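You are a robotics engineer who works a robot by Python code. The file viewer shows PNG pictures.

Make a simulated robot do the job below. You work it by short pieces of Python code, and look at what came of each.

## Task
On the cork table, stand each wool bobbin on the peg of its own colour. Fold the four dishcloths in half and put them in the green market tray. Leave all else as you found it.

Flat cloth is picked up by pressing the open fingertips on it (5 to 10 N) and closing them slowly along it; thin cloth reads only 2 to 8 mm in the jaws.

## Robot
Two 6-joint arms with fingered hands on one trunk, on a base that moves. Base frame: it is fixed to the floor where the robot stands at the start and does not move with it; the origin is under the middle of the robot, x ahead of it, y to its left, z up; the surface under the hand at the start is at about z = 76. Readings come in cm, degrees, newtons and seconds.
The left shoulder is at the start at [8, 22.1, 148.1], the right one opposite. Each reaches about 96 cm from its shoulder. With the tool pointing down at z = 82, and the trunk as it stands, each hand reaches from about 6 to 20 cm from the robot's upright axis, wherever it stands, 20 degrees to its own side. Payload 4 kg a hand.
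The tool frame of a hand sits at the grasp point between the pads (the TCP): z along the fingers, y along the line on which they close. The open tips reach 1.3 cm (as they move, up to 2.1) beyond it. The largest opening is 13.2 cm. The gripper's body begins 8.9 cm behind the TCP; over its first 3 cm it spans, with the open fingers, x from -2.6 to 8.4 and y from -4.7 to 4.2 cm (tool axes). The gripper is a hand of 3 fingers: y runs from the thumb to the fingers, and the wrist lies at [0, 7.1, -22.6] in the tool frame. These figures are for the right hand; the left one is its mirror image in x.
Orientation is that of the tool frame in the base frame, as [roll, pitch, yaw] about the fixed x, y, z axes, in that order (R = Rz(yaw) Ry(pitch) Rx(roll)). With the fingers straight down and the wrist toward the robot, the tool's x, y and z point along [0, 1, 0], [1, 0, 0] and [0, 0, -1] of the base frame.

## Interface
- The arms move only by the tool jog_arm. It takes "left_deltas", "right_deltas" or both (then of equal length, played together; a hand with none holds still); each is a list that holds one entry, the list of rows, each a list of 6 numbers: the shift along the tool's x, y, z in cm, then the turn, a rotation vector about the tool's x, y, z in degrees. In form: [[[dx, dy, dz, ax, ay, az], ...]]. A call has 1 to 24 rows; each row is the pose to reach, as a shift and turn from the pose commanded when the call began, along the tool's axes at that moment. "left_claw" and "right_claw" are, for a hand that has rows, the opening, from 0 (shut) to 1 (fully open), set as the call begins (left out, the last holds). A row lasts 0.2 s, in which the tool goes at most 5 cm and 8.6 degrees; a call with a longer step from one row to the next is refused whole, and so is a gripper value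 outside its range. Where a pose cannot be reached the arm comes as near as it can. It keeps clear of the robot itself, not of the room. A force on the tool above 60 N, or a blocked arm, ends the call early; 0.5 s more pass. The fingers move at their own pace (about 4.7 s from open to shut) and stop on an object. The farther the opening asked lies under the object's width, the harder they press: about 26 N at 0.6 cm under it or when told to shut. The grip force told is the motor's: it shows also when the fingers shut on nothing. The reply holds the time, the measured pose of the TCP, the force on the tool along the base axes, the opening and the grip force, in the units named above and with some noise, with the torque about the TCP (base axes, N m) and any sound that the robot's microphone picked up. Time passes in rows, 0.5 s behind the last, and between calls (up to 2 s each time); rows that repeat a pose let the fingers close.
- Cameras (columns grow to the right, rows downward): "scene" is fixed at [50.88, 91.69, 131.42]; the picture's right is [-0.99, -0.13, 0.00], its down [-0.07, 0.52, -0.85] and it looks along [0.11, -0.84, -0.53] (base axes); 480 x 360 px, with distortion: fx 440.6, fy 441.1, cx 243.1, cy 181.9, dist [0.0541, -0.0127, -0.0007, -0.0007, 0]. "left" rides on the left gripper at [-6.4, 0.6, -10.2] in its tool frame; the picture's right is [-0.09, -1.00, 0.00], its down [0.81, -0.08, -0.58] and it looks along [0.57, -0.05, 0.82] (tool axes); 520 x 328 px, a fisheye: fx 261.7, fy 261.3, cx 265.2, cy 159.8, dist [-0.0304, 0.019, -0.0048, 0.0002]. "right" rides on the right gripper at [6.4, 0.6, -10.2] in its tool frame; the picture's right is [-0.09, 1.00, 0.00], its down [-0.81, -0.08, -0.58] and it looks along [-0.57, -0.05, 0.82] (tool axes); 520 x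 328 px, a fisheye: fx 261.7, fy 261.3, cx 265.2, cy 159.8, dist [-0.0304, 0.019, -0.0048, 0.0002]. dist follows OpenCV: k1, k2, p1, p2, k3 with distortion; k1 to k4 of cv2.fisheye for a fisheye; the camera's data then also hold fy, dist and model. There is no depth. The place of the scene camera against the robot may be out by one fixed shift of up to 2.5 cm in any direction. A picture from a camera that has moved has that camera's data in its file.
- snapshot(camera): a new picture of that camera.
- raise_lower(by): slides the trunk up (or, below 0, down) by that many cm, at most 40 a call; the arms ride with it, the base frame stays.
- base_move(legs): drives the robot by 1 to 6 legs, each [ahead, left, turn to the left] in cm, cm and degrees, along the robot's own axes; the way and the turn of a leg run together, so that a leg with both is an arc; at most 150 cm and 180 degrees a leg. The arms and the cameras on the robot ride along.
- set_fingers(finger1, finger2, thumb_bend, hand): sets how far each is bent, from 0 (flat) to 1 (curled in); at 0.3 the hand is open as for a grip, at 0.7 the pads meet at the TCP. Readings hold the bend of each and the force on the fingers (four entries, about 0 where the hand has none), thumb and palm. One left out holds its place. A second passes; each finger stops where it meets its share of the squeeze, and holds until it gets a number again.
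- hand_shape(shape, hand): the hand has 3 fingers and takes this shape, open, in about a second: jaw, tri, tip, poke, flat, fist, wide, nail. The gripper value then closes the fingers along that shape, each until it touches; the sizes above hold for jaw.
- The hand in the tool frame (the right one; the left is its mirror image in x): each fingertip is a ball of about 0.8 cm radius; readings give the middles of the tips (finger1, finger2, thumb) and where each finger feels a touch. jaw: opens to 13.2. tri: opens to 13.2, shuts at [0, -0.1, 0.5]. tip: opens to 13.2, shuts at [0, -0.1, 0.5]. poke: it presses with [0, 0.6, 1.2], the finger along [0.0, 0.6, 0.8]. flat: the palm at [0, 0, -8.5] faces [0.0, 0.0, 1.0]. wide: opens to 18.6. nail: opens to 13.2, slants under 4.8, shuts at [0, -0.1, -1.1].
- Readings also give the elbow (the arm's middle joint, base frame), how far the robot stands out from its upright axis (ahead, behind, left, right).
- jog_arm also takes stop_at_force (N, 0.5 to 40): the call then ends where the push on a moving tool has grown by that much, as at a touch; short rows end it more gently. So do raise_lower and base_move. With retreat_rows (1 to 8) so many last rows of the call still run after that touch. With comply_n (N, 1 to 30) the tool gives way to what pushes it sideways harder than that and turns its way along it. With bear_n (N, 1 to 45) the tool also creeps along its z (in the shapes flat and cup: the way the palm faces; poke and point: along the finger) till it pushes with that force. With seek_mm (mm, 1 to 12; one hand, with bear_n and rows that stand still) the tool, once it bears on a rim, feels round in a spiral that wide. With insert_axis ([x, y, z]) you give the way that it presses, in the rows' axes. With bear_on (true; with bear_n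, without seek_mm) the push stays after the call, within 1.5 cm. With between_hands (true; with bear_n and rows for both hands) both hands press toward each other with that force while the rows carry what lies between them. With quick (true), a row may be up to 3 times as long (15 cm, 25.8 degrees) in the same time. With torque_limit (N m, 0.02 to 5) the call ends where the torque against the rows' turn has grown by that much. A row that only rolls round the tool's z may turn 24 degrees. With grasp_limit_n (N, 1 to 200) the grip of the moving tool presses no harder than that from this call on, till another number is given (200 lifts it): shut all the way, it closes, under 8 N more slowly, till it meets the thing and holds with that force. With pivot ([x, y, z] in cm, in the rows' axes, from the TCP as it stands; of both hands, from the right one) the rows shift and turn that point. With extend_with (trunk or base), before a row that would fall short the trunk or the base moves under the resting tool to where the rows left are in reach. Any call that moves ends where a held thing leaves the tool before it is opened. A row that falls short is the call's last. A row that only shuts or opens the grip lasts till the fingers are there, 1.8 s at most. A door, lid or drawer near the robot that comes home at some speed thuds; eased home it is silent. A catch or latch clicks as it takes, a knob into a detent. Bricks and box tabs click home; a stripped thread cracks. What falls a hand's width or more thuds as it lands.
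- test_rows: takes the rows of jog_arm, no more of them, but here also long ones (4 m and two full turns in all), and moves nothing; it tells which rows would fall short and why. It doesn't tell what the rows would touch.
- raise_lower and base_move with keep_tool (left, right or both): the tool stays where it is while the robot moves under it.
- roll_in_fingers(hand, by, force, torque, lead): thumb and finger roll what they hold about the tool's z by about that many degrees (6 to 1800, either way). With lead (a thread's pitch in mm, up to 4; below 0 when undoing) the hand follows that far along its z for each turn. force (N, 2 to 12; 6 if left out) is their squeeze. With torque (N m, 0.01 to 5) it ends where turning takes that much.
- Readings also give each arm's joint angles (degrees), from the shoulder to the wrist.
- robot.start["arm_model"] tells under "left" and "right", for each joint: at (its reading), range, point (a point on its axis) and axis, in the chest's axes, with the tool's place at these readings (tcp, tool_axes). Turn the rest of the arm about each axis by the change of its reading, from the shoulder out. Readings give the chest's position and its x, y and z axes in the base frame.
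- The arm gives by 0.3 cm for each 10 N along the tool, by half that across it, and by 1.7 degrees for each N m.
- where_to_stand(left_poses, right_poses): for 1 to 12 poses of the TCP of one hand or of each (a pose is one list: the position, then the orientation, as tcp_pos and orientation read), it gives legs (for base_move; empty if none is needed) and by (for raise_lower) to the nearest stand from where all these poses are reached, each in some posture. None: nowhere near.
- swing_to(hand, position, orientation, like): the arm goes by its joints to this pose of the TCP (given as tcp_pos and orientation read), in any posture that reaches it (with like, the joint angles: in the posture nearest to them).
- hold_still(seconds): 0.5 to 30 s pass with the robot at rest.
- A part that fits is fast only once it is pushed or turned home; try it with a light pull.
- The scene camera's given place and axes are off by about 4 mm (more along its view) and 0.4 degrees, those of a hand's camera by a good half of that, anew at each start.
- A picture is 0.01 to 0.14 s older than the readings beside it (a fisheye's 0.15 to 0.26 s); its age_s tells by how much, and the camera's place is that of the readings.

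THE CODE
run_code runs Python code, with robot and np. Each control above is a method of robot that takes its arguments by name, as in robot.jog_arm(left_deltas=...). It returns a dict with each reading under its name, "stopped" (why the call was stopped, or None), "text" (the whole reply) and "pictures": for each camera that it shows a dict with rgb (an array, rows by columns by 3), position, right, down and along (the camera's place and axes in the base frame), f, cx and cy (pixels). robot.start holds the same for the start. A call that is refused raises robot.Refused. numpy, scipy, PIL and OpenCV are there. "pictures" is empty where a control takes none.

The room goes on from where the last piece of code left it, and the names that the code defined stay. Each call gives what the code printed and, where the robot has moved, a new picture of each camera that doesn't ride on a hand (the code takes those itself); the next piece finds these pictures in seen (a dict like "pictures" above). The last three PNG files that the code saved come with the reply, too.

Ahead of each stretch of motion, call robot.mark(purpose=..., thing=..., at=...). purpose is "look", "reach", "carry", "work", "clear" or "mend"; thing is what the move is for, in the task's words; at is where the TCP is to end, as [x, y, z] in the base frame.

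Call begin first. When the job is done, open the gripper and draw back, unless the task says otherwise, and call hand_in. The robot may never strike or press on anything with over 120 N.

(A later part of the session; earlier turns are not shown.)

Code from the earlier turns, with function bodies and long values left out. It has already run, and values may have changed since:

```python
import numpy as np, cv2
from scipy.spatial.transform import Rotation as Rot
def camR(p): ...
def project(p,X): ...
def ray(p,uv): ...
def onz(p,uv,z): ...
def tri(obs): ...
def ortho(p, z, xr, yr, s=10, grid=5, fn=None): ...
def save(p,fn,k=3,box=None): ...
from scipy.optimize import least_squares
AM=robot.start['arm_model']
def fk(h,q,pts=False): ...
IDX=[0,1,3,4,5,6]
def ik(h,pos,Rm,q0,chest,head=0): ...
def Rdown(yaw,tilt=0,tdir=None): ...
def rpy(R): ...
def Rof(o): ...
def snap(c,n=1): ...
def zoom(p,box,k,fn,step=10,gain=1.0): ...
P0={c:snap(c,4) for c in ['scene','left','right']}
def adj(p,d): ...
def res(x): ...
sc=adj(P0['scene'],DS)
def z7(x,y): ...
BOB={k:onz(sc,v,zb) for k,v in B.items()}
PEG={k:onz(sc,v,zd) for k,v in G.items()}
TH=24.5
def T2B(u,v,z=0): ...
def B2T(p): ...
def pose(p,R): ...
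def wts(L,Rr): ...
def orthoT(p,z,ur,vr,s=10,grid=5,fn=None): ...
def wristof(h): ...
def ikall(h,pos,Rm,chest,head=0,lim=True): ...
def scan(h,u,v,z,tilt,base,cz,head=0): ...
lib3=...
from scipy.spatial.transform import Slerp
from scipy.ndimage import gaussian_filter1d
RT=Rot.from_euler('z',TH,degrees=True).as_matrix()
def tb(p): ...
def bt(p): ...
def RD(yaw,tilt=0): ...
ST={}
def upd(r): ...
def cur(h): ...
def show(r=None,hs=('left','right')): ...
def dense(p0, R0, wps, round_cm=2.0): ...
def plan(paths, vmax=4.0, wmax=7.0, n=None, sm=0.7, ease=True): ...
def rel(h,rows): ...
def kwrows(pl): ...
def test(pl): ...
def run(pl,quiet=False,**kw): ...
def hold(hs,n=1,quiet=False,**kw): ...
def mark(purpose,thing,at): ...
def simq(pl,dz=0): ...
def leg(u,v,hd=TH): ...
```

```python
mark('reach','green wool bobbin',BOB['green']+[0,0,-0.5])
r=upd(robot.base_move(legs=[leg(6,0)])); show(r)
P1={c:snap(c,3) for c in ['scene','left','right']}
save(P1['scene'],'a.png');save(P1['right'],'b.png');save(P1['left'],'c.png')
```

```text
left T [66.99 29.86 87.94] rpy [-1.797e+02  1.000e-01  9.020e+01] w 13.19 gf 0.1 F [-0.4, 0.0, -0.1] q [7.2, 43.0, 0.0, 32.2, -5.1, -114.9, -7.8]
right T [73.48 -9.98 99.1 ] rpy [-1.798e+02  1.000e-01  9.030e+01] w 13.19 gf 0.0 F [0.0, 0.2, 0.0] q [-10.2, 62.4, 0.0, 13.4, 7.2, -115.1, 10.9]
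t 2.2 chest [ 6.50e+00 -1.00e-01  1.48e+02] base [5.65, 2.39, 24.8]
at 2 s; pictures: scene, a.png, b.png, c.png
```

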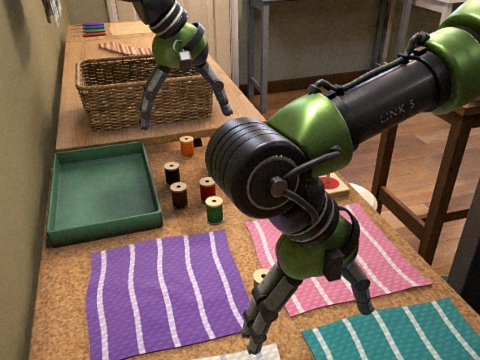

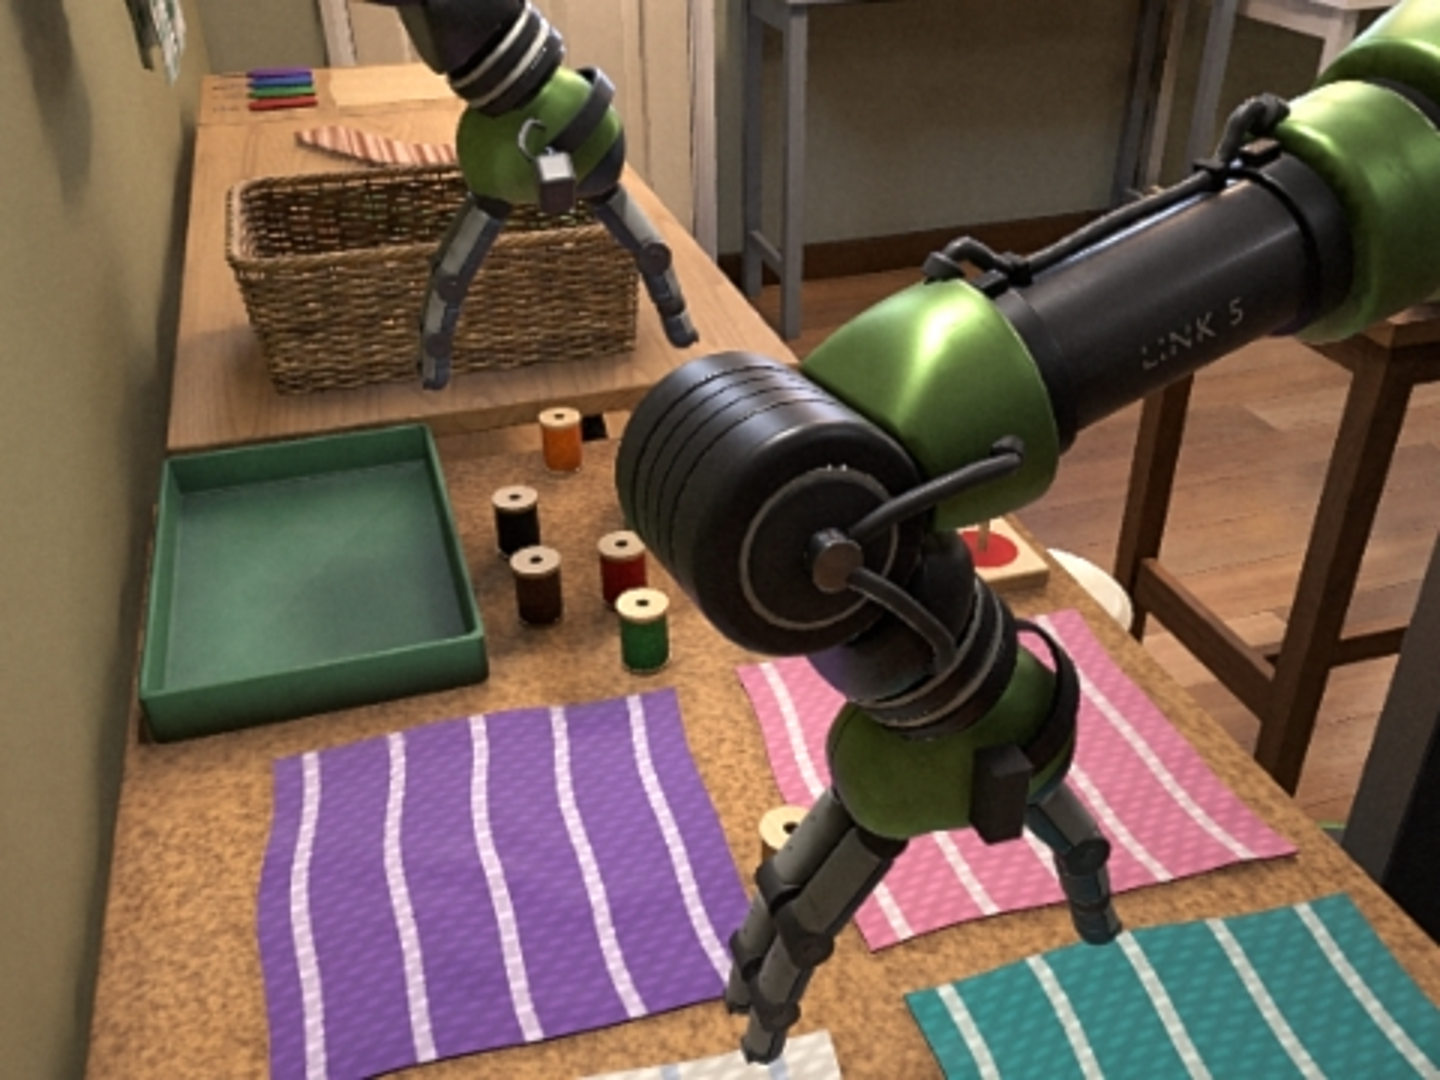

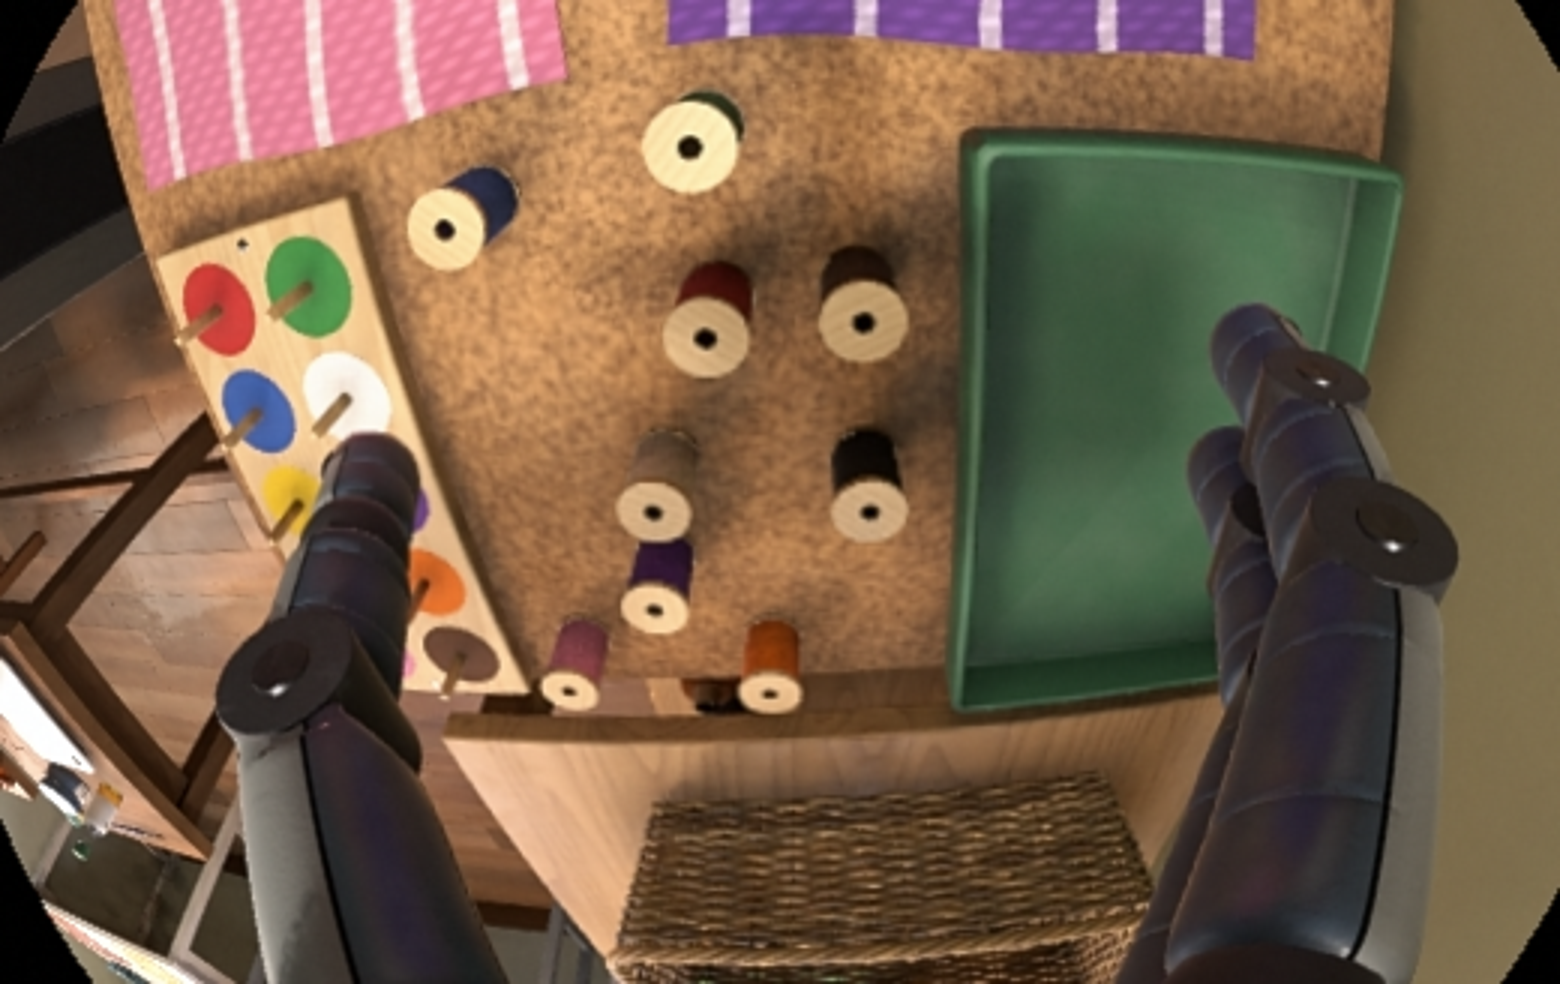

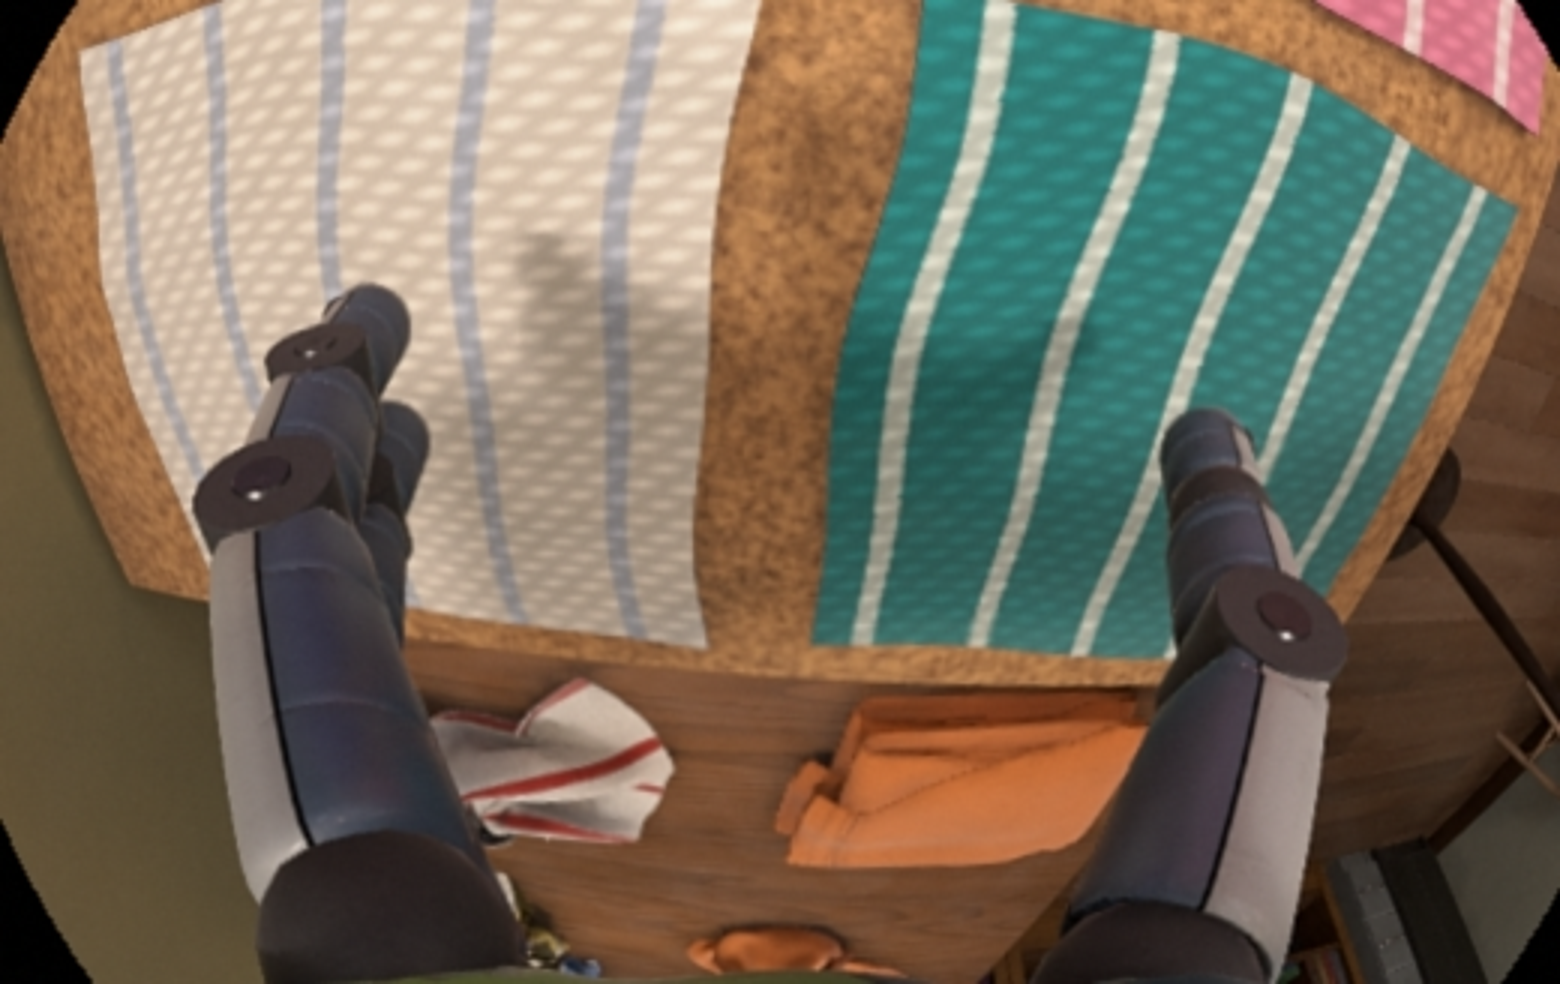

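```python
lib4 = r'''
from scipy.ndimage import map_coordinates
def sample(p,X):
    uv=project(p,X); im=p.get('_f')
    if im is None: im=p['_f']=p['rgb'].astype(float)
    H,W=im.shape[:2]
    ok=(uv[...,0]>1)&(uv[...,0]<W-2)&(uv[...,1]>1)&(uv[...,1]<H-2)
    return np.stack([map_coordinates(im[...,c],[uv[...,1],uv[...,0]],order=1,mode='nearest') for c in range(3)],-1),ok
def circ(p,c,r,w,mode,fixr=False,it=3,ang=None):
    # fit a level circle at height c[2]; mode: 'hole' dark inside, 'top' bright inside, 'any' colour edge
    c=np.array(c,float);a=np.linspace(0,2*np.pi,72,endpoint=False) if ang is None else ang
    e=np.stack([np.cos(a),np.sin(a),0*a],1)
    for k in range(it):
        rr=np.linspace(max(r-w,0.02),r+w,41)
        I,ok=sample(p,c+rr[None,:,None]*e[:,None,:])
        sg=max(1,0.6*np.linalg.norm(c-p['position'])/p['f']/(rr[1]-rr[0]))
        g=gaussian_filter1d(I,sg,axis=1,order=1,mode='nearest')
        G={'hole':g.sum(-1),'top':-g.sum(-1),'any':np.linalg.norm(g,axis=-1)}[mode]
        j=G.argmax(1);good=ok.all(1)&(j>0)&(j<40)
        jj=np.clip(j,1,39);i=np.arange(len(a))
        y0,y1,y2=G[i,jj-1],G[i,jj],G[i,jj+1]
        re=rr[jj]+np.clip(0.5*(y0-y2)/(y0-2*y1+y2-1e-9),-1,1)*(rr[1]-rr[0])
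        if good.sum()<20: return None
        pts=(c+re[:,None]*e)[good,:2]
        f=lambda x:np.linalg.norm(pts-x[:2],axis=1)-(r if fixr else x[2])
        s=least_squares(f,np.r_[c[:2],r],loss='cauchy',f_scale=0.03)
        c[:2]=s.x[:2]
        if not fixr: r=s.x[2]
        w=max(w*0.6,0.2)
    return c,r,(np.abs(s.fun)<0.05).sum()/len(a)
def findhole(p,c,w=1.0):
    g=np.arange(-w-1.3,w+1.3,0.05);X,Y=np.meshgrid(g,g,indexing='ij')
    I,ok=sample(p,np.array(c)+np.stack([X,Y,0*X],-1));I=I.mean(-1).astype(np.float32)
    k=np.arange(-1.25,1.26,0.05);Rr=np.hypot(*np.meshgrid(k,k))
    Kk=((Rr>.55)&(Rr<1.25))/((Rr>.55)&(Rr<1.25)).sum()-(Rr<.38)/(Rr<.38).sum()
    S=cv2.filter2D(I,-1,Kk.astype(np.float32));S[(np.abs(X)>w)|(np.abs(Y)>w)|~ok]=-1e9
    i=np.unravel_index(S.argmax(),S.shape)
    return np.array(c)+[X[i],Y[i],0],S[i]
'''
open('lib4.py','w').write(lib4); exec(lib4)
for nm,p in [('r0',P0['right']),('r1',P1['right']),('l0',P0['left'])]:
    for k in BOB:
        c,sco=findhole(p,BOB[k])
        if sco<50: continue
        a=circ(p,c,0.45,0.3,'hole');b=circ(p,c,1.7,0.4,'top')
        if a and b: print(nm,k,np.round(bt(a[0]),2),np.round(a[1:],2),np.round(bt(b[0]),2),np.round(b[1:],2))
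    for k in PEG:
        a=circ(p,PEG[k],2.7,0.6,'any')
        if a and a[2]>0.4: print(nm,'peg',k,np.round(bt(a[0]),2),np.round(a[1:],2))
```

```text
r0 orange [ 69.77 -37.73  80.67] [0.45 1.  ] [ 69.76 -37.73  80.67] [1.77 0.79]
r0 pink [ 57.77 -37.14  80.67] [0.45 1.  ] [ 57.77 -37.13  80.67] [1.75 1.  ]
r0 peg blue [ 42.51 -18.16  77.64] [2.73 0.51]
r0 peg purple [ 49.21 -24.59  77.64] [2.73 0.57]
r0 peg yellow [ 42.48 -24.58  77.64] [2.73 0.97]
r0 peg orange [ 49.19 -31.    77.64] [2.73 1.  ]
r0 peg black [ 42.47 -30.98  77.64] [2.72 0.96]
r0 peg pink [ 42.44 -37.39  77.64] [2.74 0.93]
r0 peg brown [ 49.18 -37.42  77.64] [2.73 1.  ]
r1 orange [ 69.32 -38.37  80.67] [0.4 1. ] [ 69.32 -38.37  80.67] [1.81 0.99]
r1 black [ 75.35 -25.68  80.67] [0.4 1. ] [ 75.34 -25.68  80.67] [1.77 0.97]
r1 brown [ 75.45 -16.19  80.67] [0.43 1.  ] [ 75.45 -16.18  80.67] [1.77 0.99]
r1 red [ 69.1  -16.34  80.67] [0.44 0.99] [ 69.11 -16.34  80.67] [1.75 0.99]
r1 green [69.56 -8.5  80.67] [0.44 1.  ] [69.57 -8.5  80.67] [1.76 0.97]
r1 blue [ 59.13 -10.15  80.67] [0.44 1.  ] [ 59.16 -10.15  80.67] [1.76 0.99]
r1 white [ 65.33 -24.88  80.67] [0.4 1. ] [ 65.34 -24.87  80.67] [1.76 1.  ]
r1 purple [ 64.11 -31.18  80.67] [0.4 1. ] [ 64.08 -31.18  80.67] [1.77 0.96]
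r1 pink [ 57.35 -37.74  80.67] [0.4  0.96] [ 57.37 -37.77  80.67] [1.77 0.93]
r1 peg green [ 49.   -12.14  77.64] [2.72 0.93]
r1 peg red [ 42.29 -12.12  77.64] [2.72 0.99]
r1 peg white [ 48.95 -18.54  77.64] [2.75 0.79]
r1 peg blue [ 42.25 -18.53  77.64] [2.71 0.97]
r1 peg purple [ 48.98 -24.95  77.64] [2.68 0.54]
r1 peg yellow [ 42.28 -25.    77.64] [2.79 0.69]
r1 peg orange [ 49.01 -31.37  77.64] [2.66 0.69]
r1 peg black [ 42.35 -30.81  77.64] [2.85 0.44]
r1 peg pink [ 42.51 -37.65  77.64] [2.53 0.51]
r1 peg brown [ 48.9  -37.77  77.64] [2.7  0.94]
l0 yellow [67.17 14.02 80.67] [0.42 1.  ] [67.16 13.99 80.67] [1.68 0.99]
at 2 s; pictures: none, as the robot has not moved
```

```python
for k in BOB:
    if k=='yellow': continue
    c,sco=findhole(P1['right'],BOB[k]*[1,1,0]+[0,0,80.9]); BOB[k]=circ(P1['right'],c,1.75,0.4,'top')[0]
g=bt(BOB['green'])
pl=plan({'right':[(tb([72.5,-9.5,98.5]),RD(150)),(tb([g[0],g[1],98]),RD(225))],
         'left':[(tb([65,32,91]),RD(10)),(tb([52,36,101]),RD(-72))]},wmax=7.6)
print(len(pl['left'])); simq(pl); test(pl)
```

```text
23
r [ 73.4 -10.   99.1] [ -11   63   12    5 -114    8] 0.46
r [73.3 -9.9 99. ] [ -11   63   12    2 -115    3] 0.46
r [73.2 -9.9 99. ] [ -12   63   12   -2 -114   -3] 0.41
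r [73.2 -9.8 98.9] [ -12   62   12   -5 -114   -8] 0.31
r [73.1 -9.8 98.8] [ -13   62   12   -9 -114  -13] 0.18
r [73.  -9.7 98.8] [ -14   63   11  -12 -113  -18] 0.0
r [72.9 -9.7 98.7] [ -14   67    2  -15 -106  -22] 0.0
r [72.8 -9.6 98.7] [ -15   67    2  -18 -105  -26] 0.26
r [72.7 -9.6 98.6] [ -15   67    2  -21 -104  -31] 0.56
r [72.6 -9.5 98.6] [ -16   66    2  -24 -102  -36] 0.89
r [72.5 -9.5 98.5] [ -17   66    2  -26 -101  -40] 1.29
r [72.3 -9.4 98.5] [-17  66   2 -29 -98 -45] 1.84
r [72.  -9.3 98.4] [-18  66   2 -32 -96 -50] 2.47
r [71.7 -9.2 98.4] [-18  65   2 -34 -93 -55] 3.15
r [71.5 -9.1 98.3] [-19  65   2 -36 -90 -60] 3.86
r [71.2 -9.  98.3] [-20  65   2 -38 -87 -65] 4.6
r [70.9 -8.9 98.2] [-20  65   2 -40 -84 -70] 5.36
r [70.7 -8.8 98.2] [-20  64   2 -41 -81 -75] 6.13
r [70.4 -8.7 98.1] [-21  64   2 -42 -77 -80] 6.92
r [70.1 -8.6 98.1] [-21  64   2 -43 -74 -85] 7.71
r [69.9 -8.6 98. ] [-21  64   2 -43 -70 -91] 8.49
r [69.7 -8.5 98. ] [-21  64   2 -43 -67 -95] 9.03
r [69.6 -8.5 98. ] [-21  63   2 -42 -66 -96] 9.26
l [66.9 30.  88.1] [   7   44   29   -8 -113  -12] 0.0
l [66.7 30.2 88.4] [   6   42   34  -13 -114  -19] 0.0
l [66.5 30.4 88.7] [   6   40   38  -17 -115  -27] 0.0
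l [66.3 30.6 89. ] [   5   38   43  -22 -115  -35] 0.0
l [66.1 30.8 89.2] [   4   36   47  -26 -114  -43] 0.0
l [66.  31.  89.5] [   4   33   51  -30 -112  -51] 0.0
l [65.8 31.2 89.8] [   4   31   55  -33 -110  -58] 0.0
l [65.6 31.4 90.1] [   3   29   59  -36 -108  -66] 0.0
l [65.4 31.6 90.4] [   3   27   63  -38 -105  -73] 0.0
l [65.2 31.8 90.7] [   3   25   67  -39 -101  -80] 0.0
l [64.8 32.  91.1] [  3  22  71 -40 -98 -87] 0.0
l [63.9 32.3 91.8] [  3  19  77 -40 -95 -95] 0.0
l [62.7 32.7 92.7] [   4   16   84  -39  -92 -103] 0.0
l [61.5 33.1 93.7] [   5   13   89  -38  -89 -111] 0.0
l [60.4 33.4 94.6] [   6   10   95  -36  -86 -119] 0.0
l [59.2 33.8 95.5] [   7    7  100  -32  -83 -127] 0.0
l [58.  34.2 96.4] [   9    5  104  -28  -81 -136] 0.0
l [56.8 34.5 97.3] [  11    3  109  -23  -79 -145] 0.0
l [55.6 34.9 98.2] [  13    1  112  -18  -77 -154] 0.0
l [54.4 35.3 99.2] [  15   -1  116  -12  -77 -164] 0.0
l [ 53.2  35.6 100.1] [  17   -2  119   -6  -77 -172] 0.39
l [ 52.4  35.9 100.7] [  15   -4  121   -6  -78 -172] 2.92
l [ 52.  36. 101.] [  15   -4  122   -7  -78 -172] 4.0
test: left hand would fall short: row 22, 23 (row 22: joint 6 at its end (1 is at the shoulder); short by 1.2 cm and 6.0 degrees; no clear posture reaches the last pose from here; it does with the base 10.0 cm ahead and 0.0 to the left; it does with the tool turned by [-1.0, -15.0, 0.0] degrees about the base axes; with extend_with the robot looks for a place from which the rows are in reach)
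right hand would fall short: row 7, 8, 9, 10, 11, 12, 13, 14, 15, 16, 17, 18, 19, 20, 21, 22, 23 (row 7: joint 3 at its end (1 is at the shoulder); short by 0.3 cm and 6.0 degrees; another posture of the arm reaches the last pose; with extend_with the robot looks for a place from which the rows are in reach)
left fingertips at the last pose, as now bent (base frame): [[25.9, 50.0, 100.7], [27.5, 48.2, 100.7], [37.7, 59.1, 100.8]]
right fingertips at the last pose, as now bent (base frame): [[59.1, 22.3, 9
at 2 s; pictures: scene
```

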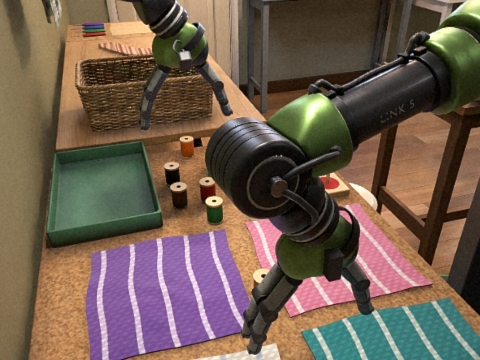

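```python
pl=plan({'right':[(tb([72.6,-9.7,98.6]),RD(115,9)),(tb([71,-9,98.3]),RD(165,4)),(tb([g[0],g[1],98]),RD(225))],
         'left':[(tb([66.5,30.5,89]),RD(65)),(tb([63,32.5,93]),RD(10)),(tb([52,36,101]),RD(-55))]},wmax=7.6)
print(len(pl['left'])); simq(pl); test(pl)
```

```text
21
r [73.3 -9.9 99. ] [ -11   62   14    4 -115    8] 0.0
r [73.1 -9.9 98.9] [ -12   59   18    0 -115    1] 0.83
r [72.8 -9.8 98.7] [ -13   57   23   -5 -115   -5] 1.66
r [72.6 -9.7 98.6] [ -14   53   29  -10 -115  -11] 2.35
r [72.4 -9.6 98.6] [ -15   52   31  -14 -115  -18] 2.34
r [72.2 -9.5 98.5] [ -15   51   34  -18 -115  -25] 2.29
r [71.9 -9.4 98.5] [ -16   48   38  -22 -115  -33] 2.14
r [71.7 -9.3 98.4] [ -17   46   43  -26 -115  -40] 1.84
r [71.5 -9.2 98.4] [ -17   43   49  -30 -115  -48] 1.31
r [71.3 -9.1 98.4] [ -18   40   54  -33 -115  -55] 0.53
r [71.1 -9.  98.3] [ -19   38   57  -36 -114  -62] 0.0
r [70.9 -9.  98.3] [ -19   37   60  -38 -111  -69] 0.0
r [70.7 -8.9 98.2] [ -20   35   62  -39 -108  -75] 0.0
r [70.6 -8.8 98.2] [ -20   34   65  -40 -105  -81] 0.0
r [70.4 -8.8 98.2] [ -20   32   67  -41 -102  -87] 0.0
r [70.2 -8.7 98.1] [-20  31  70 -41 -99 -93] 0.0
r [70.1 -8.6 98.1] [-20  30  72 -40 -96 -99] 0.0
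r [69.9 -8.6 98.1] [ -20   28   74  -39  -92 -105] 0.0
r [69.8 -8.5 98. ] [ -20   27   76  -38  -89 -112] 0.0
r [69.7 -8.5 98. ] [ -20   26   77  -36  -87 -116] 0.0
r [69.6 -8.5 98. ] [ -20   26   78  -36  -86 -118] 0.0
l [66.9 30.  88.1] [   7   44   29   -8 -113  -11] 0.0
l [66.8 30.1 88.4] [   6   42   33  -12 -114  -19] 0.0
l [66.6 30.3 88.7] [   6   40   38  -17 -115  -26] 0.0
l [66.4 30.5 89.1] [   5   38   43  -21 -115  -34] 0.01
l [66.  30.8 89.6] [   5   35   48  -26 -115  -42] 0.0
l [65.5 31.1 90.1] [   4   32   54  -30 -114  -50] 0.0
l [65.1 31.3 90.7] [   4   30   59  -33 -113  -59] 0.0
l [64.6 31.6 91.2] [   4   27   64  -36 -111  -66] 0.0
l [64.1 31.9 91.7] [   4   25   69  -38 -108  -74] 0.0
l [63.6 32.1 92.3] [   4   22   74  -40 -105  -82] 0.0
l [63.  32.4 92.9] [   4   20   78  -41 -102  -89] 0.0
l [62.1 32.8 93.7] [  4  17  84 -41 -99 -97] 0.0
l [60.9 33.2 94.6] [   5   14   90  -40  -96 -105] 0.0
l [59.6 33.6 95.5] [   6   11   95  -38  -93 -113] 0.0
l [58.3 34.  96.4] [   7    8  101  -36  -90 -121] 0.0
l [57.1 34.4 97.3] [   8    5  105  -32  -87 -129] 0.0
l [55.8 34.8 98.2] [  10    3  110  -28  -84 -137] 0.0
l [54.5 35.2 99.2] [  12    1  114  -23  -82 -146] 0.0
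l [ 53.3  35.6 100.1] [  14   -1  118  -18  -81 -155] 0.0
l [ 52.4  35.9 100.7] [  16   -2  120  -13  -80 -161] 0.0
l [ 52.  36. 101.] [  17   -3  121  -12  -80 -164] 0.0
test: left hand would fall short: row 4, 5 (row 4: joint 5 at its end (1 is at the shoulder); short by 0.7 cm and 7.0 degrees; another posture of the arm reaches the last pose; with extend_with the robot looks for a place from which the rows are in reach)
right hand would fall short: row 2, 3, 4, 5, 6, 7, 8, 9, 10, 11, 12, 13, 14, 15, 16, 17, 18, 19, 20, 21 (row 2: joint 3 at its end (1 is at the shoulder); short by 0.4 cm and 8.0 degrees; another posture of the arm reaches the last pose; with extend_with the robot looks for a place from which the rows are in reach)
left fingertips at the last pose, as now bent (base frame): [[27.4, 48.3, 100.7], [29.5, 47.1, 100.7], [36.0, 60.5, 100.8]]
right fingertips at the last pose, as now bent (base frame): [[59.1, 22.3, 97.7], [59.9, 24.5, 97.7], [73.5, 18.2, 97.8]]
at 2 s; pictures: scene
```

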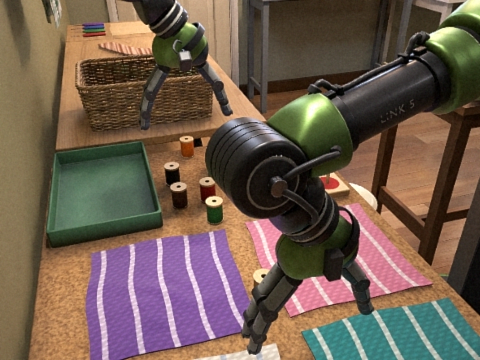

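```python
def chestpose():
    return np.array(ST['chest position'],float),ST['robot x, y, heading'][2]
def fkb(h,q):
    ch,hd=chestpose();Rc=Rot.from_euler('z',hd,degrees=True).as_matrix();p,R=fk(h,q);return ch+Rc@p,Rc@R
def jplan(h,p,R,qg,n,bump=None):
    q0=np.array(ST[h+'_joint angles']);q1,e=ik(h,p,R,qg,*chestpose());print(h,np.round(q1),round(e,2))
    v=np.ones(n);v[0]=.55;v[-1]=.35;v[-2]=.75;t=np.cumsum(v)/v.sum()
    p0,R0=cur(h);pf,Rf=fkb(h,q0);dp=p0-pf;dR=R0@Rf.T
    rows=[]
    for s in t:
        q=q0+(q1-q0)*s+(0 if bump is None else np.array(bump)*np.sin(np.pi*s))
        a,b=fkb(h,q);rows.append((a+dp*(1-s),Rot.from_rotvec(Rot.from_matrix(dR).as_rotvec()*(1-s)).as_matrix()@b))
    return rows
def steps(pl):
    for h,rows in pl.items():
        pr=[cur(h)]+rows
        print(h,'max step',max(np.linalg.norm(a[0]-b[0]) for a,b in zip(pr,pr[1:])).round(2),max(np.degrees(Rot.from_matrix(a[1].T@b[1]).magnitude()) for a,b in zip(pr,pr[1:])).round(2))
pl={'right':jplan('right',tb([g[0],g[1],98]),RD(225),[-20,26,0,78,-36,-86,-118],22,[0,0,0,0,-10,0,0]),
    'left':jplan('left',tb([52,36,101]),RD(-50),[17,-3,0,121,-12,-80,-160],22,[0,0,0,0,-15,0,0])}
steps(pl)
for h in pl: print(np.round([bt(p) for p,R in pl[h]][::2],1).tolist())
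test(pl)
```

```text
right [ -20.   26.    0.   78.  -36.  -86. -118.] 0.0
left [  16.   -3.    0.  121.  -15.  -81. -159.] 0.0
right max step 1.12 6.95
left max step 1.74 7.22
[[74.0, -9.9, 98.7], [75.8, -9.4, 97.7], [77.0, -9.0, 97.0], [77.5, -8.5, 96.6], [77.5, -8.0, 96.4], [76.9, -7.5, 96.3], [75.9, -7.2, 96.4], [74.5, -7.1, 96.5], [72.9, -7.2, 96.8], [71.3, -7.6, 97.3], [69.9, -8.3, 97.9]]
[[67.4, 30.1, 87.8], [68.3, 31.1, 87.7], [68.3, 31.9, 88.0], [67.6, 32.7, 88.8], [66.1, 33.3, 89.8], [64.2, 33.7, 91.0], [61.9, 34.1, 92.4], [59.4, 34.4, 94.1], [56.8, 34.8, 96.0], [54.4, 35.3, 98.2], [52.4, 35.9, 100.5]]
test: every row is in reach
left fingertips at the last pose, as now bent (base frame): [[27.9, 47.9, 100.7], [30.1, 46.9, 100.7], [35.4, 60.8, 100.8]]
right fingertips at the last pose, as now bent (base frame): [[59.1, 22.3, 97.7], [59.9, 24.5, 97.7], [73.5, 18.2, 97.8]]
at 2 s; pictures: scene
```

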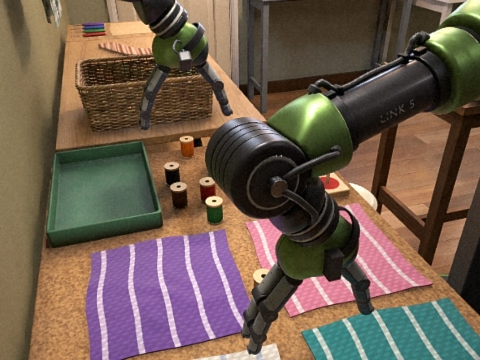

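```python
mark('reach','green wool bobbin',BOB['green']+[0,0,-0.6])
r=run(pl,right_claw=0.43,left_claw=0.32)
print(ST['right_fingertips'],ST['left_fingertips'])
LOG=[]
def rs(tag,n=2,c='right'):
    p=snap(c,n); p['tag']=tag; p['tcp']=cur(c); p['q']=ST[c+'_joint angles']; p['cam']=c; LOG.append(p); return p
p=rs('high'); save(p,'a.png')
if not r['stopped']:
    r=upd(robot.raise_lower(by=-13)); show(r)
    p=rs('hover green'); save(p,'b.png')
    save(snap('left'),'c.png')
```

```text
> left joints allow a turn about the tool's z of: [10.0, -60.0]
  > right joints allow a turn about the tool's z of: [50.0, -50.0]
right T [69.06 -8.6  98.22] rpy [ 179.9    0.  -135.1] w 5.65 gf 0.0 F [0.2, 0.4, 0.3] q [-20.1, 24.8, 0.0, 80.4, -35.8, -86.8, -118.4]
left T [ 51.65  35.89 101.18] rpy [ 1.8e+02 -1.0e-01 -5.0e+01] w 4.21 gf 0.0 F [-0.2, -0.1, -0.9] q [16.0, -3.0, 0.0, 122.3, -15.0, -82.0, -159.2]
t 8.0 chest [ 6.20e+00 -1.00e-01  1.48e+02] base [5.66, 2.39, 24.8]
[[1.19, 3.55, 0.51], [-1.21, 3.65, 0.5], [-0.03, -3.66, 0.35]] [[-1.14, 2.85, 0.5], [1.17, 2.89, 0.5], [0.0, -3.01, 0.44]]
left T [51.67 35.81 88.24] rpy [ 1.8e+02 -1.0e-01 -5.0e+01] w 4.21 gf 0.1 F [-0.5, 0.0, 0.0] q [15.9, -2.9, 0.0, 122.3, -15.1, -82.0, -159.1]
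right T [69.04 -8.63 85.35] rpy [ 179.9    0.  -135.1] w 5.65 gf 0.1 F [0.0, 0.2, 0.4] q [-20.1, 24.8, 0.0, 80.5, -35.8, -86.9, -118.4]
t 10.2 chest [ 6.200e+00 -1.000e-01  1.351e+02] base [5.66, 2.39, 24.8]
at 10 s; pictures: scene, a.png, b.png, c.png
```

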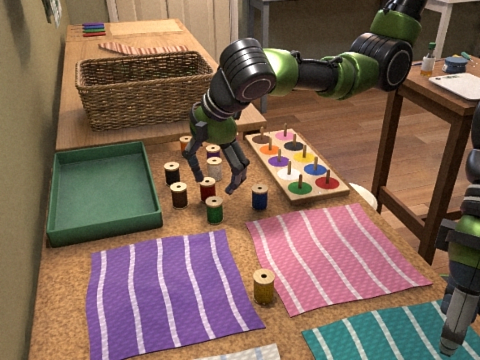

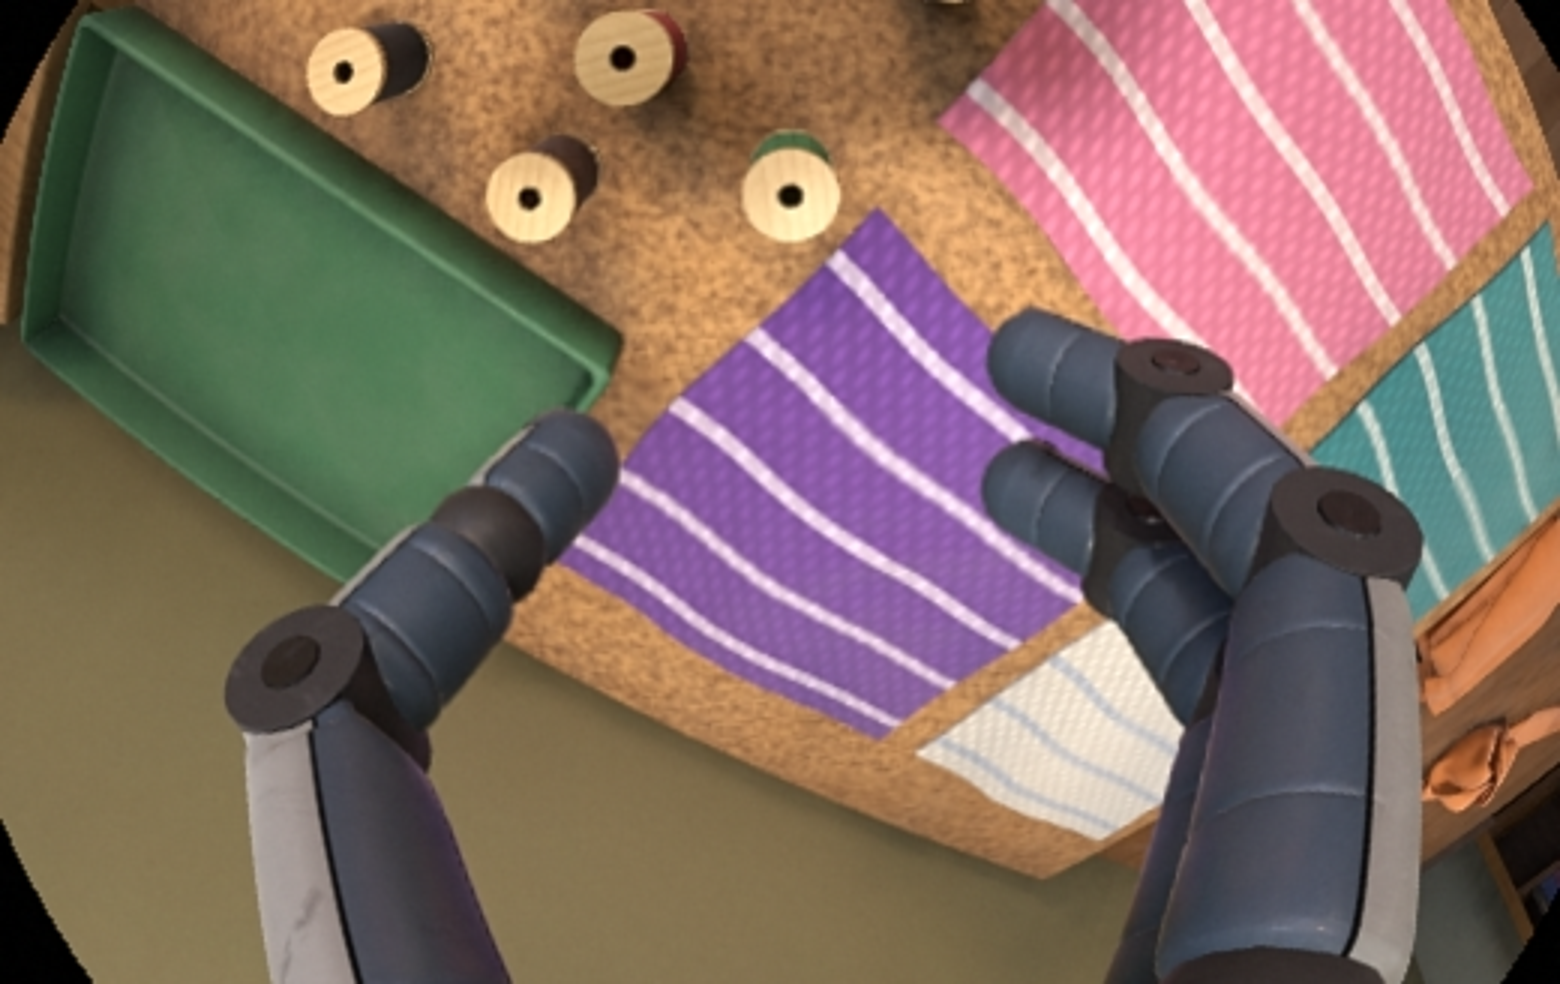

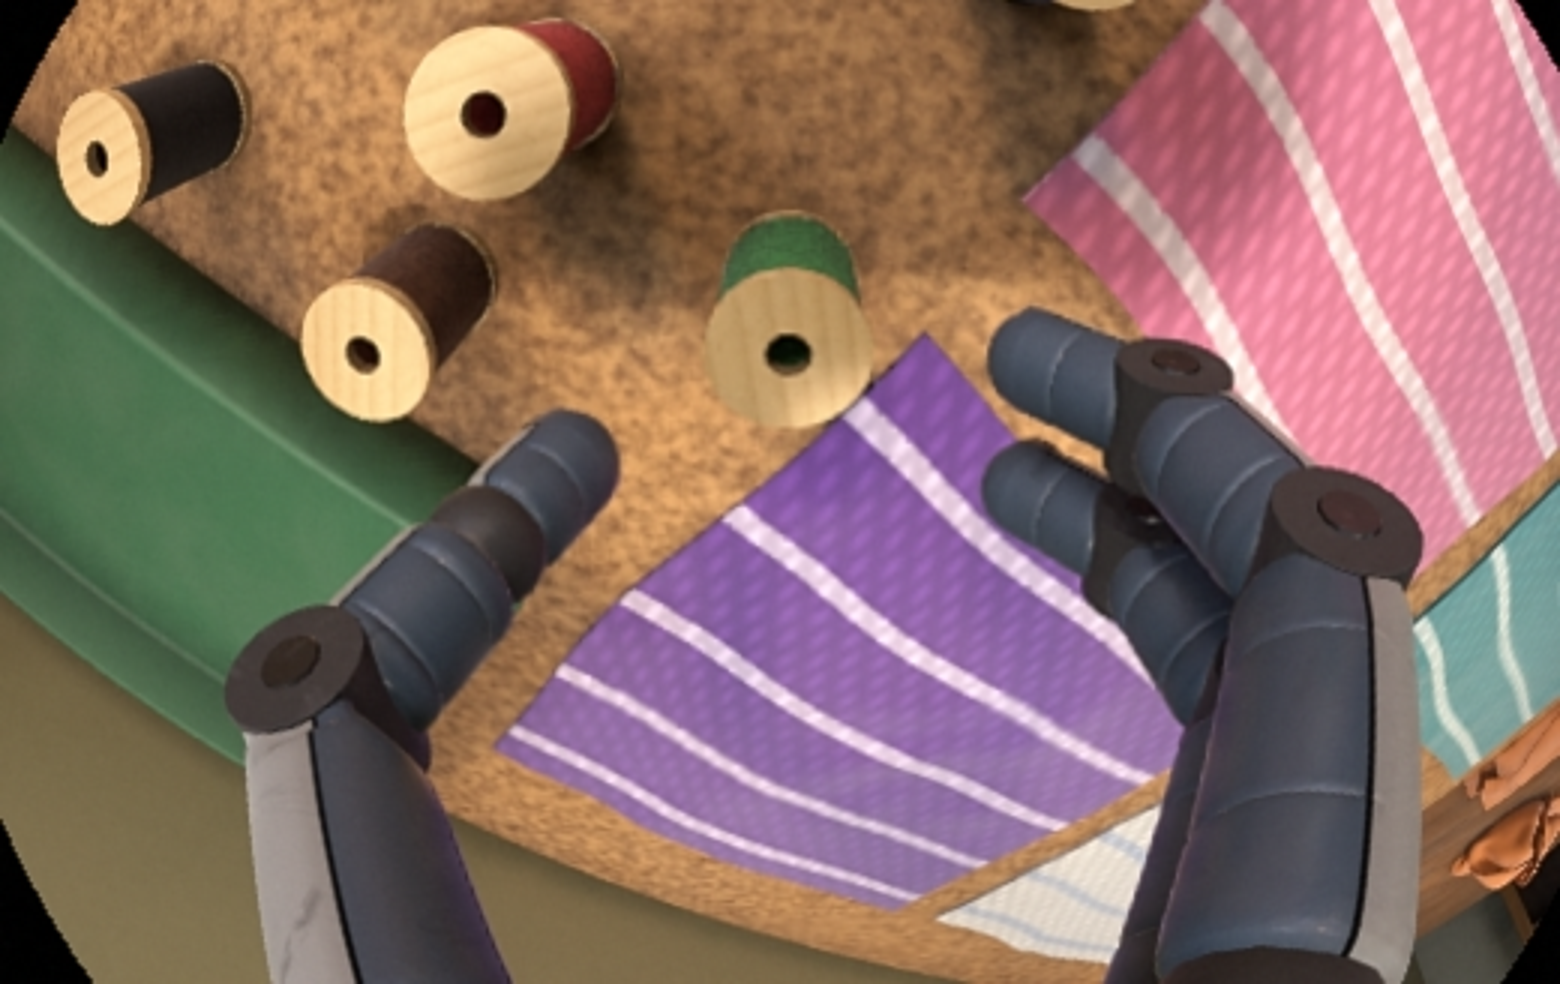

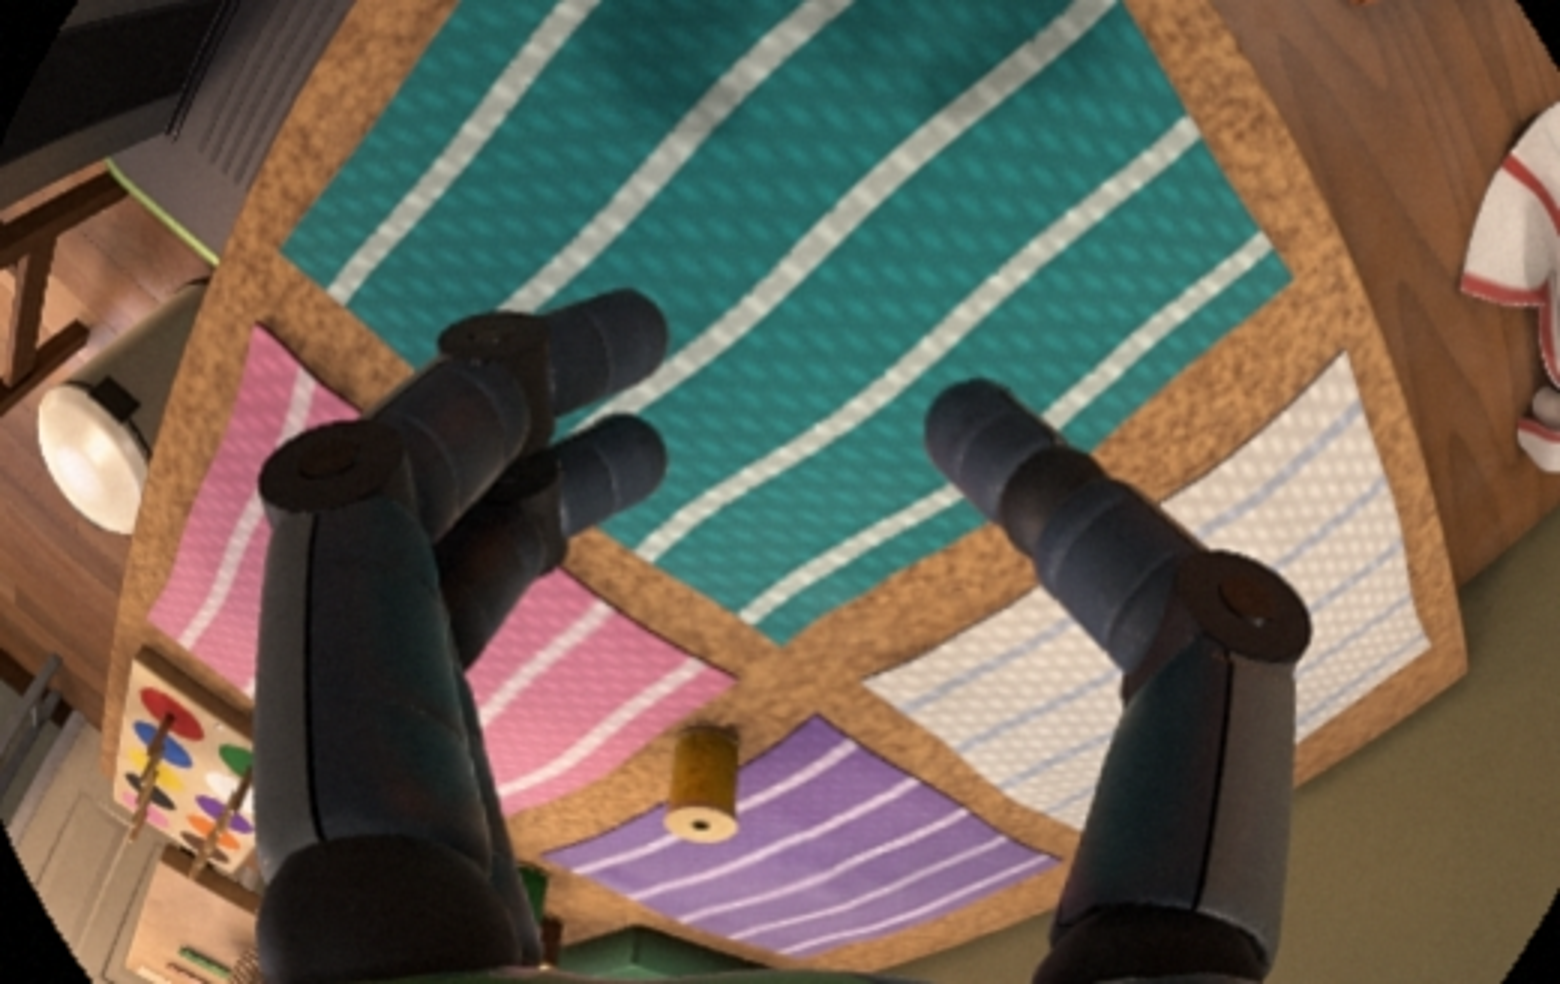

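```python
lib5 = r'''
def cadj(p,d):
    # mount error in the camera's own axes
    M=camR(p).T; U,_,V=np.linalg.svd(M); M=U@V
    q=dict(p); q['position']=p['position']+M@d[:3]
    M2=M@Rot.from_rotvec(np.radians(d[3:6])).as_matrix()
    q['right'],q['down'],q['along']=M2.T
    return q
def observe(p,bobs,pegs,verbose=True):
    q=cadj(p,CAL[p['cam']]); p['obs']={}
    for k in bobs:
        if np.linalg.norm(BOB[k]-q['position'])>45: continue
        c,sco=findhole(q,BOB[k],0.8)
        if sco<50: continue
        a=circ(q,c,0.45,0.3,'hole'); b=circ(q,c,1.74,0.3,'top')
        if a and a[2]>0.8 and 0.35<a[1]<0.55:
            cc=a[0]
            if b and b[2]>0.8 and np.linalg.norm(b[0]-a[0])<0.08: cc=(a[0]+b[0])/2
            p['obs']['b_'+k]=project(q,cc)
            if verbose: print(p['tag'],k,np.round(bt(cc),2),np.round(a[1:],2),b and np.round(b[1:],2))
    for k in pegs:
        if np.linalg.norm(PEG[k]-q['position'])>40: continue
        a=circ(q,PEG[k],2.72,0.5,'any')
        if a and a[2]>0.6 and abs(a[1]-2.72)<0.12:
            p['obs']['p_'+k]=project(q,a[0])
            if verbose: print(p['tag'],'peg',k,np.round(bt(a[0]),2),np.round(a[1:],2))
def bundle(ps,cam='right'):
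    names=sorted({k for p in ps for k in p['obs']})
    x0=np.r_[CAL[cam],ZB,ZD,np.concatenate([(BOB if n[0]=='b' else PEG)[n[2:]][:2] for n in names]),np.zeros(3*len(ps))]
    o=8+2*len(names)
    def f(x):
        r=[x[:3]/0.15,x[3:6]/0.2,[(x[6]-80.8)/0.5,(x[7]-77.7)/0.5],x[o:]/0.04]
        for j,p in enumerate(ps):
            q=cadj(p,x[:6]); q['position']=q['position']+x[o+3*j:o+3*j+3]
            for n,uv in p['obs'].items():
                i=names.index(n);X=np.r_[x[8+2*i:10+2*i],x[6] if n[0]=='b' else x[7]]
                r.append((project(q,X)-uv)/0.4)
        return np.concatenate(r)
    s=least_squares(f,x0,loss='soft_l1');x=s.x
    sd=np.sqrt(np.diag(np.linalg.inv(s.jac.T@s.jac)))
    print('cal',np.round(x[:8],2),'sd',np.round(sd[:8],2),'rms px',np.round(0.4*np.sqrt(np.mean(s.fun[8+3*len(ps):]**2)),2))
    return x,names
def adopt(x,names,cam='right',skip=()):
    global ZB,ZD
    CAL[cam]=x[:6].copy();ZB,ZD=x[6],x[7]
    for i,n in enumerate(names):
        if n in skip: continue
        (BOB if n[0]=='b' else PEG)[n[2:]]=np.r_[x[8+2*i:10+2*i],ZB if n[0]=='b' else ZD]
'''
open('lib5.py','w').write(lib5); exec(lib5)
CAL={'right':np.zeros(6),'left':np.zeros(6)};ZB=80.9;ZD=77.7
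p1=P1['right'];p1['tag']='r1';p1['cam']='right'
LOG.insert(0,p1)
for p in LOG: observe(p,BOB,PEG if p is p1 else [])
x,names=bundle(LOG); adopt(x,names)
for k in BOB: print(k,np.round(bt(BOB[k]),2),np.round(bt(PEG[k]),2))
```

```text
r1 orange [ 69.36 -38.09  80.9 ] [0.4 1. ] [1.79 0.99]
r1 black [ 75.34 -25.5   80.9 ] [0.4 1. ] [1.75 0.97]
r1 brown [ 75.44 -16.08  80.9 ] [0.43 1.  ] [1.75 0.99]
r1 red [ 69.15 -16.24  80.9 ] [0.43 0.99] [1.74 0.99]
r1 green [69.6  -8.46 80.9 ] [0.44 1.  ] [1.75 0.97]
r1 blue [ 59.26 -10.1   80.9 ] [0.43 1.  ] [1.74 0.99]
r1 white [ 65.4 -24.7  80.9] [0.4 1. ] [1.74 1.  ]
r1 purple [ 64.17 -30.96  80.9 ] [0.4 1. ] [1.75 0.96]
high black [ 75.32 -25.3   80.9 ] [0.44 1.  ] [1.75 0.99]
high brown [ 75.42 -15.92  80.9 ] [0.43 1.  ] [1.76 0.99]
high red [ 69.14 -16.07  80.9 ] [0.44 1.  ] [1.74 0.97]
high green [69.58 -8.27 80.9 ] [0.43 1.  ] [1.75 1.  ]
hover green black [ 75.48 -25.53  80.9 ] [0.47 1.  ] [1.76 1.  ]
hover green brown [ 75.61 -15.99  80.9 ] [0.47 1.  ] [1.77 0.94]
hover green red [ 69.19 -16.14  80.9 ] [0.47 1.  ] [1.77 1.  ]
hover green green [69.66 -8.19 80.9 ] [0.48 1.  ] [1.82 0.56]
cal [-8.000e-02  2.000e-02  6.000e-02  3.000e-02 -4.000e-02 -1.000e-02
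  8.136e+01  7.770e+01] sd [0.07 0.11 0.14 0.14 0.16 0.18 0.21 0.5 ] rms px 0.06
orange [ 69.33 -37.51  81.36] [ 49.34 -30.97  77.64]
black [ 75.2  -25.14  81.36] [ 42.56 -30.95  77.64]
brown [ 75.31 -15.91  81.36] [ 49.27 -37.36  77.64]
red [ 69.12 -16.06  81.36] [ 42.5  -12.14  77.64]
green [69.57 -8.39 81.36] [ 49.2  -12.09  77.64]
blue [ 59.41 -10.02  81.36] [ 42.53 -18.35  77.64]
white [ 65.45 -24.37  81.36] [ 49.28 -18.37  77.64]
purple [ 64.24 -30.51  81.36] [ 49.3  -24.71  77.64]
yellow [67.22 14.26 80.67] [ 42.57 -24.67  77.64]
pink [ 57.5  -37.49  80.9 ] [ 42.6  -37.29  77.64]
at 10 s; pictures: none, as the robot has not moved
```

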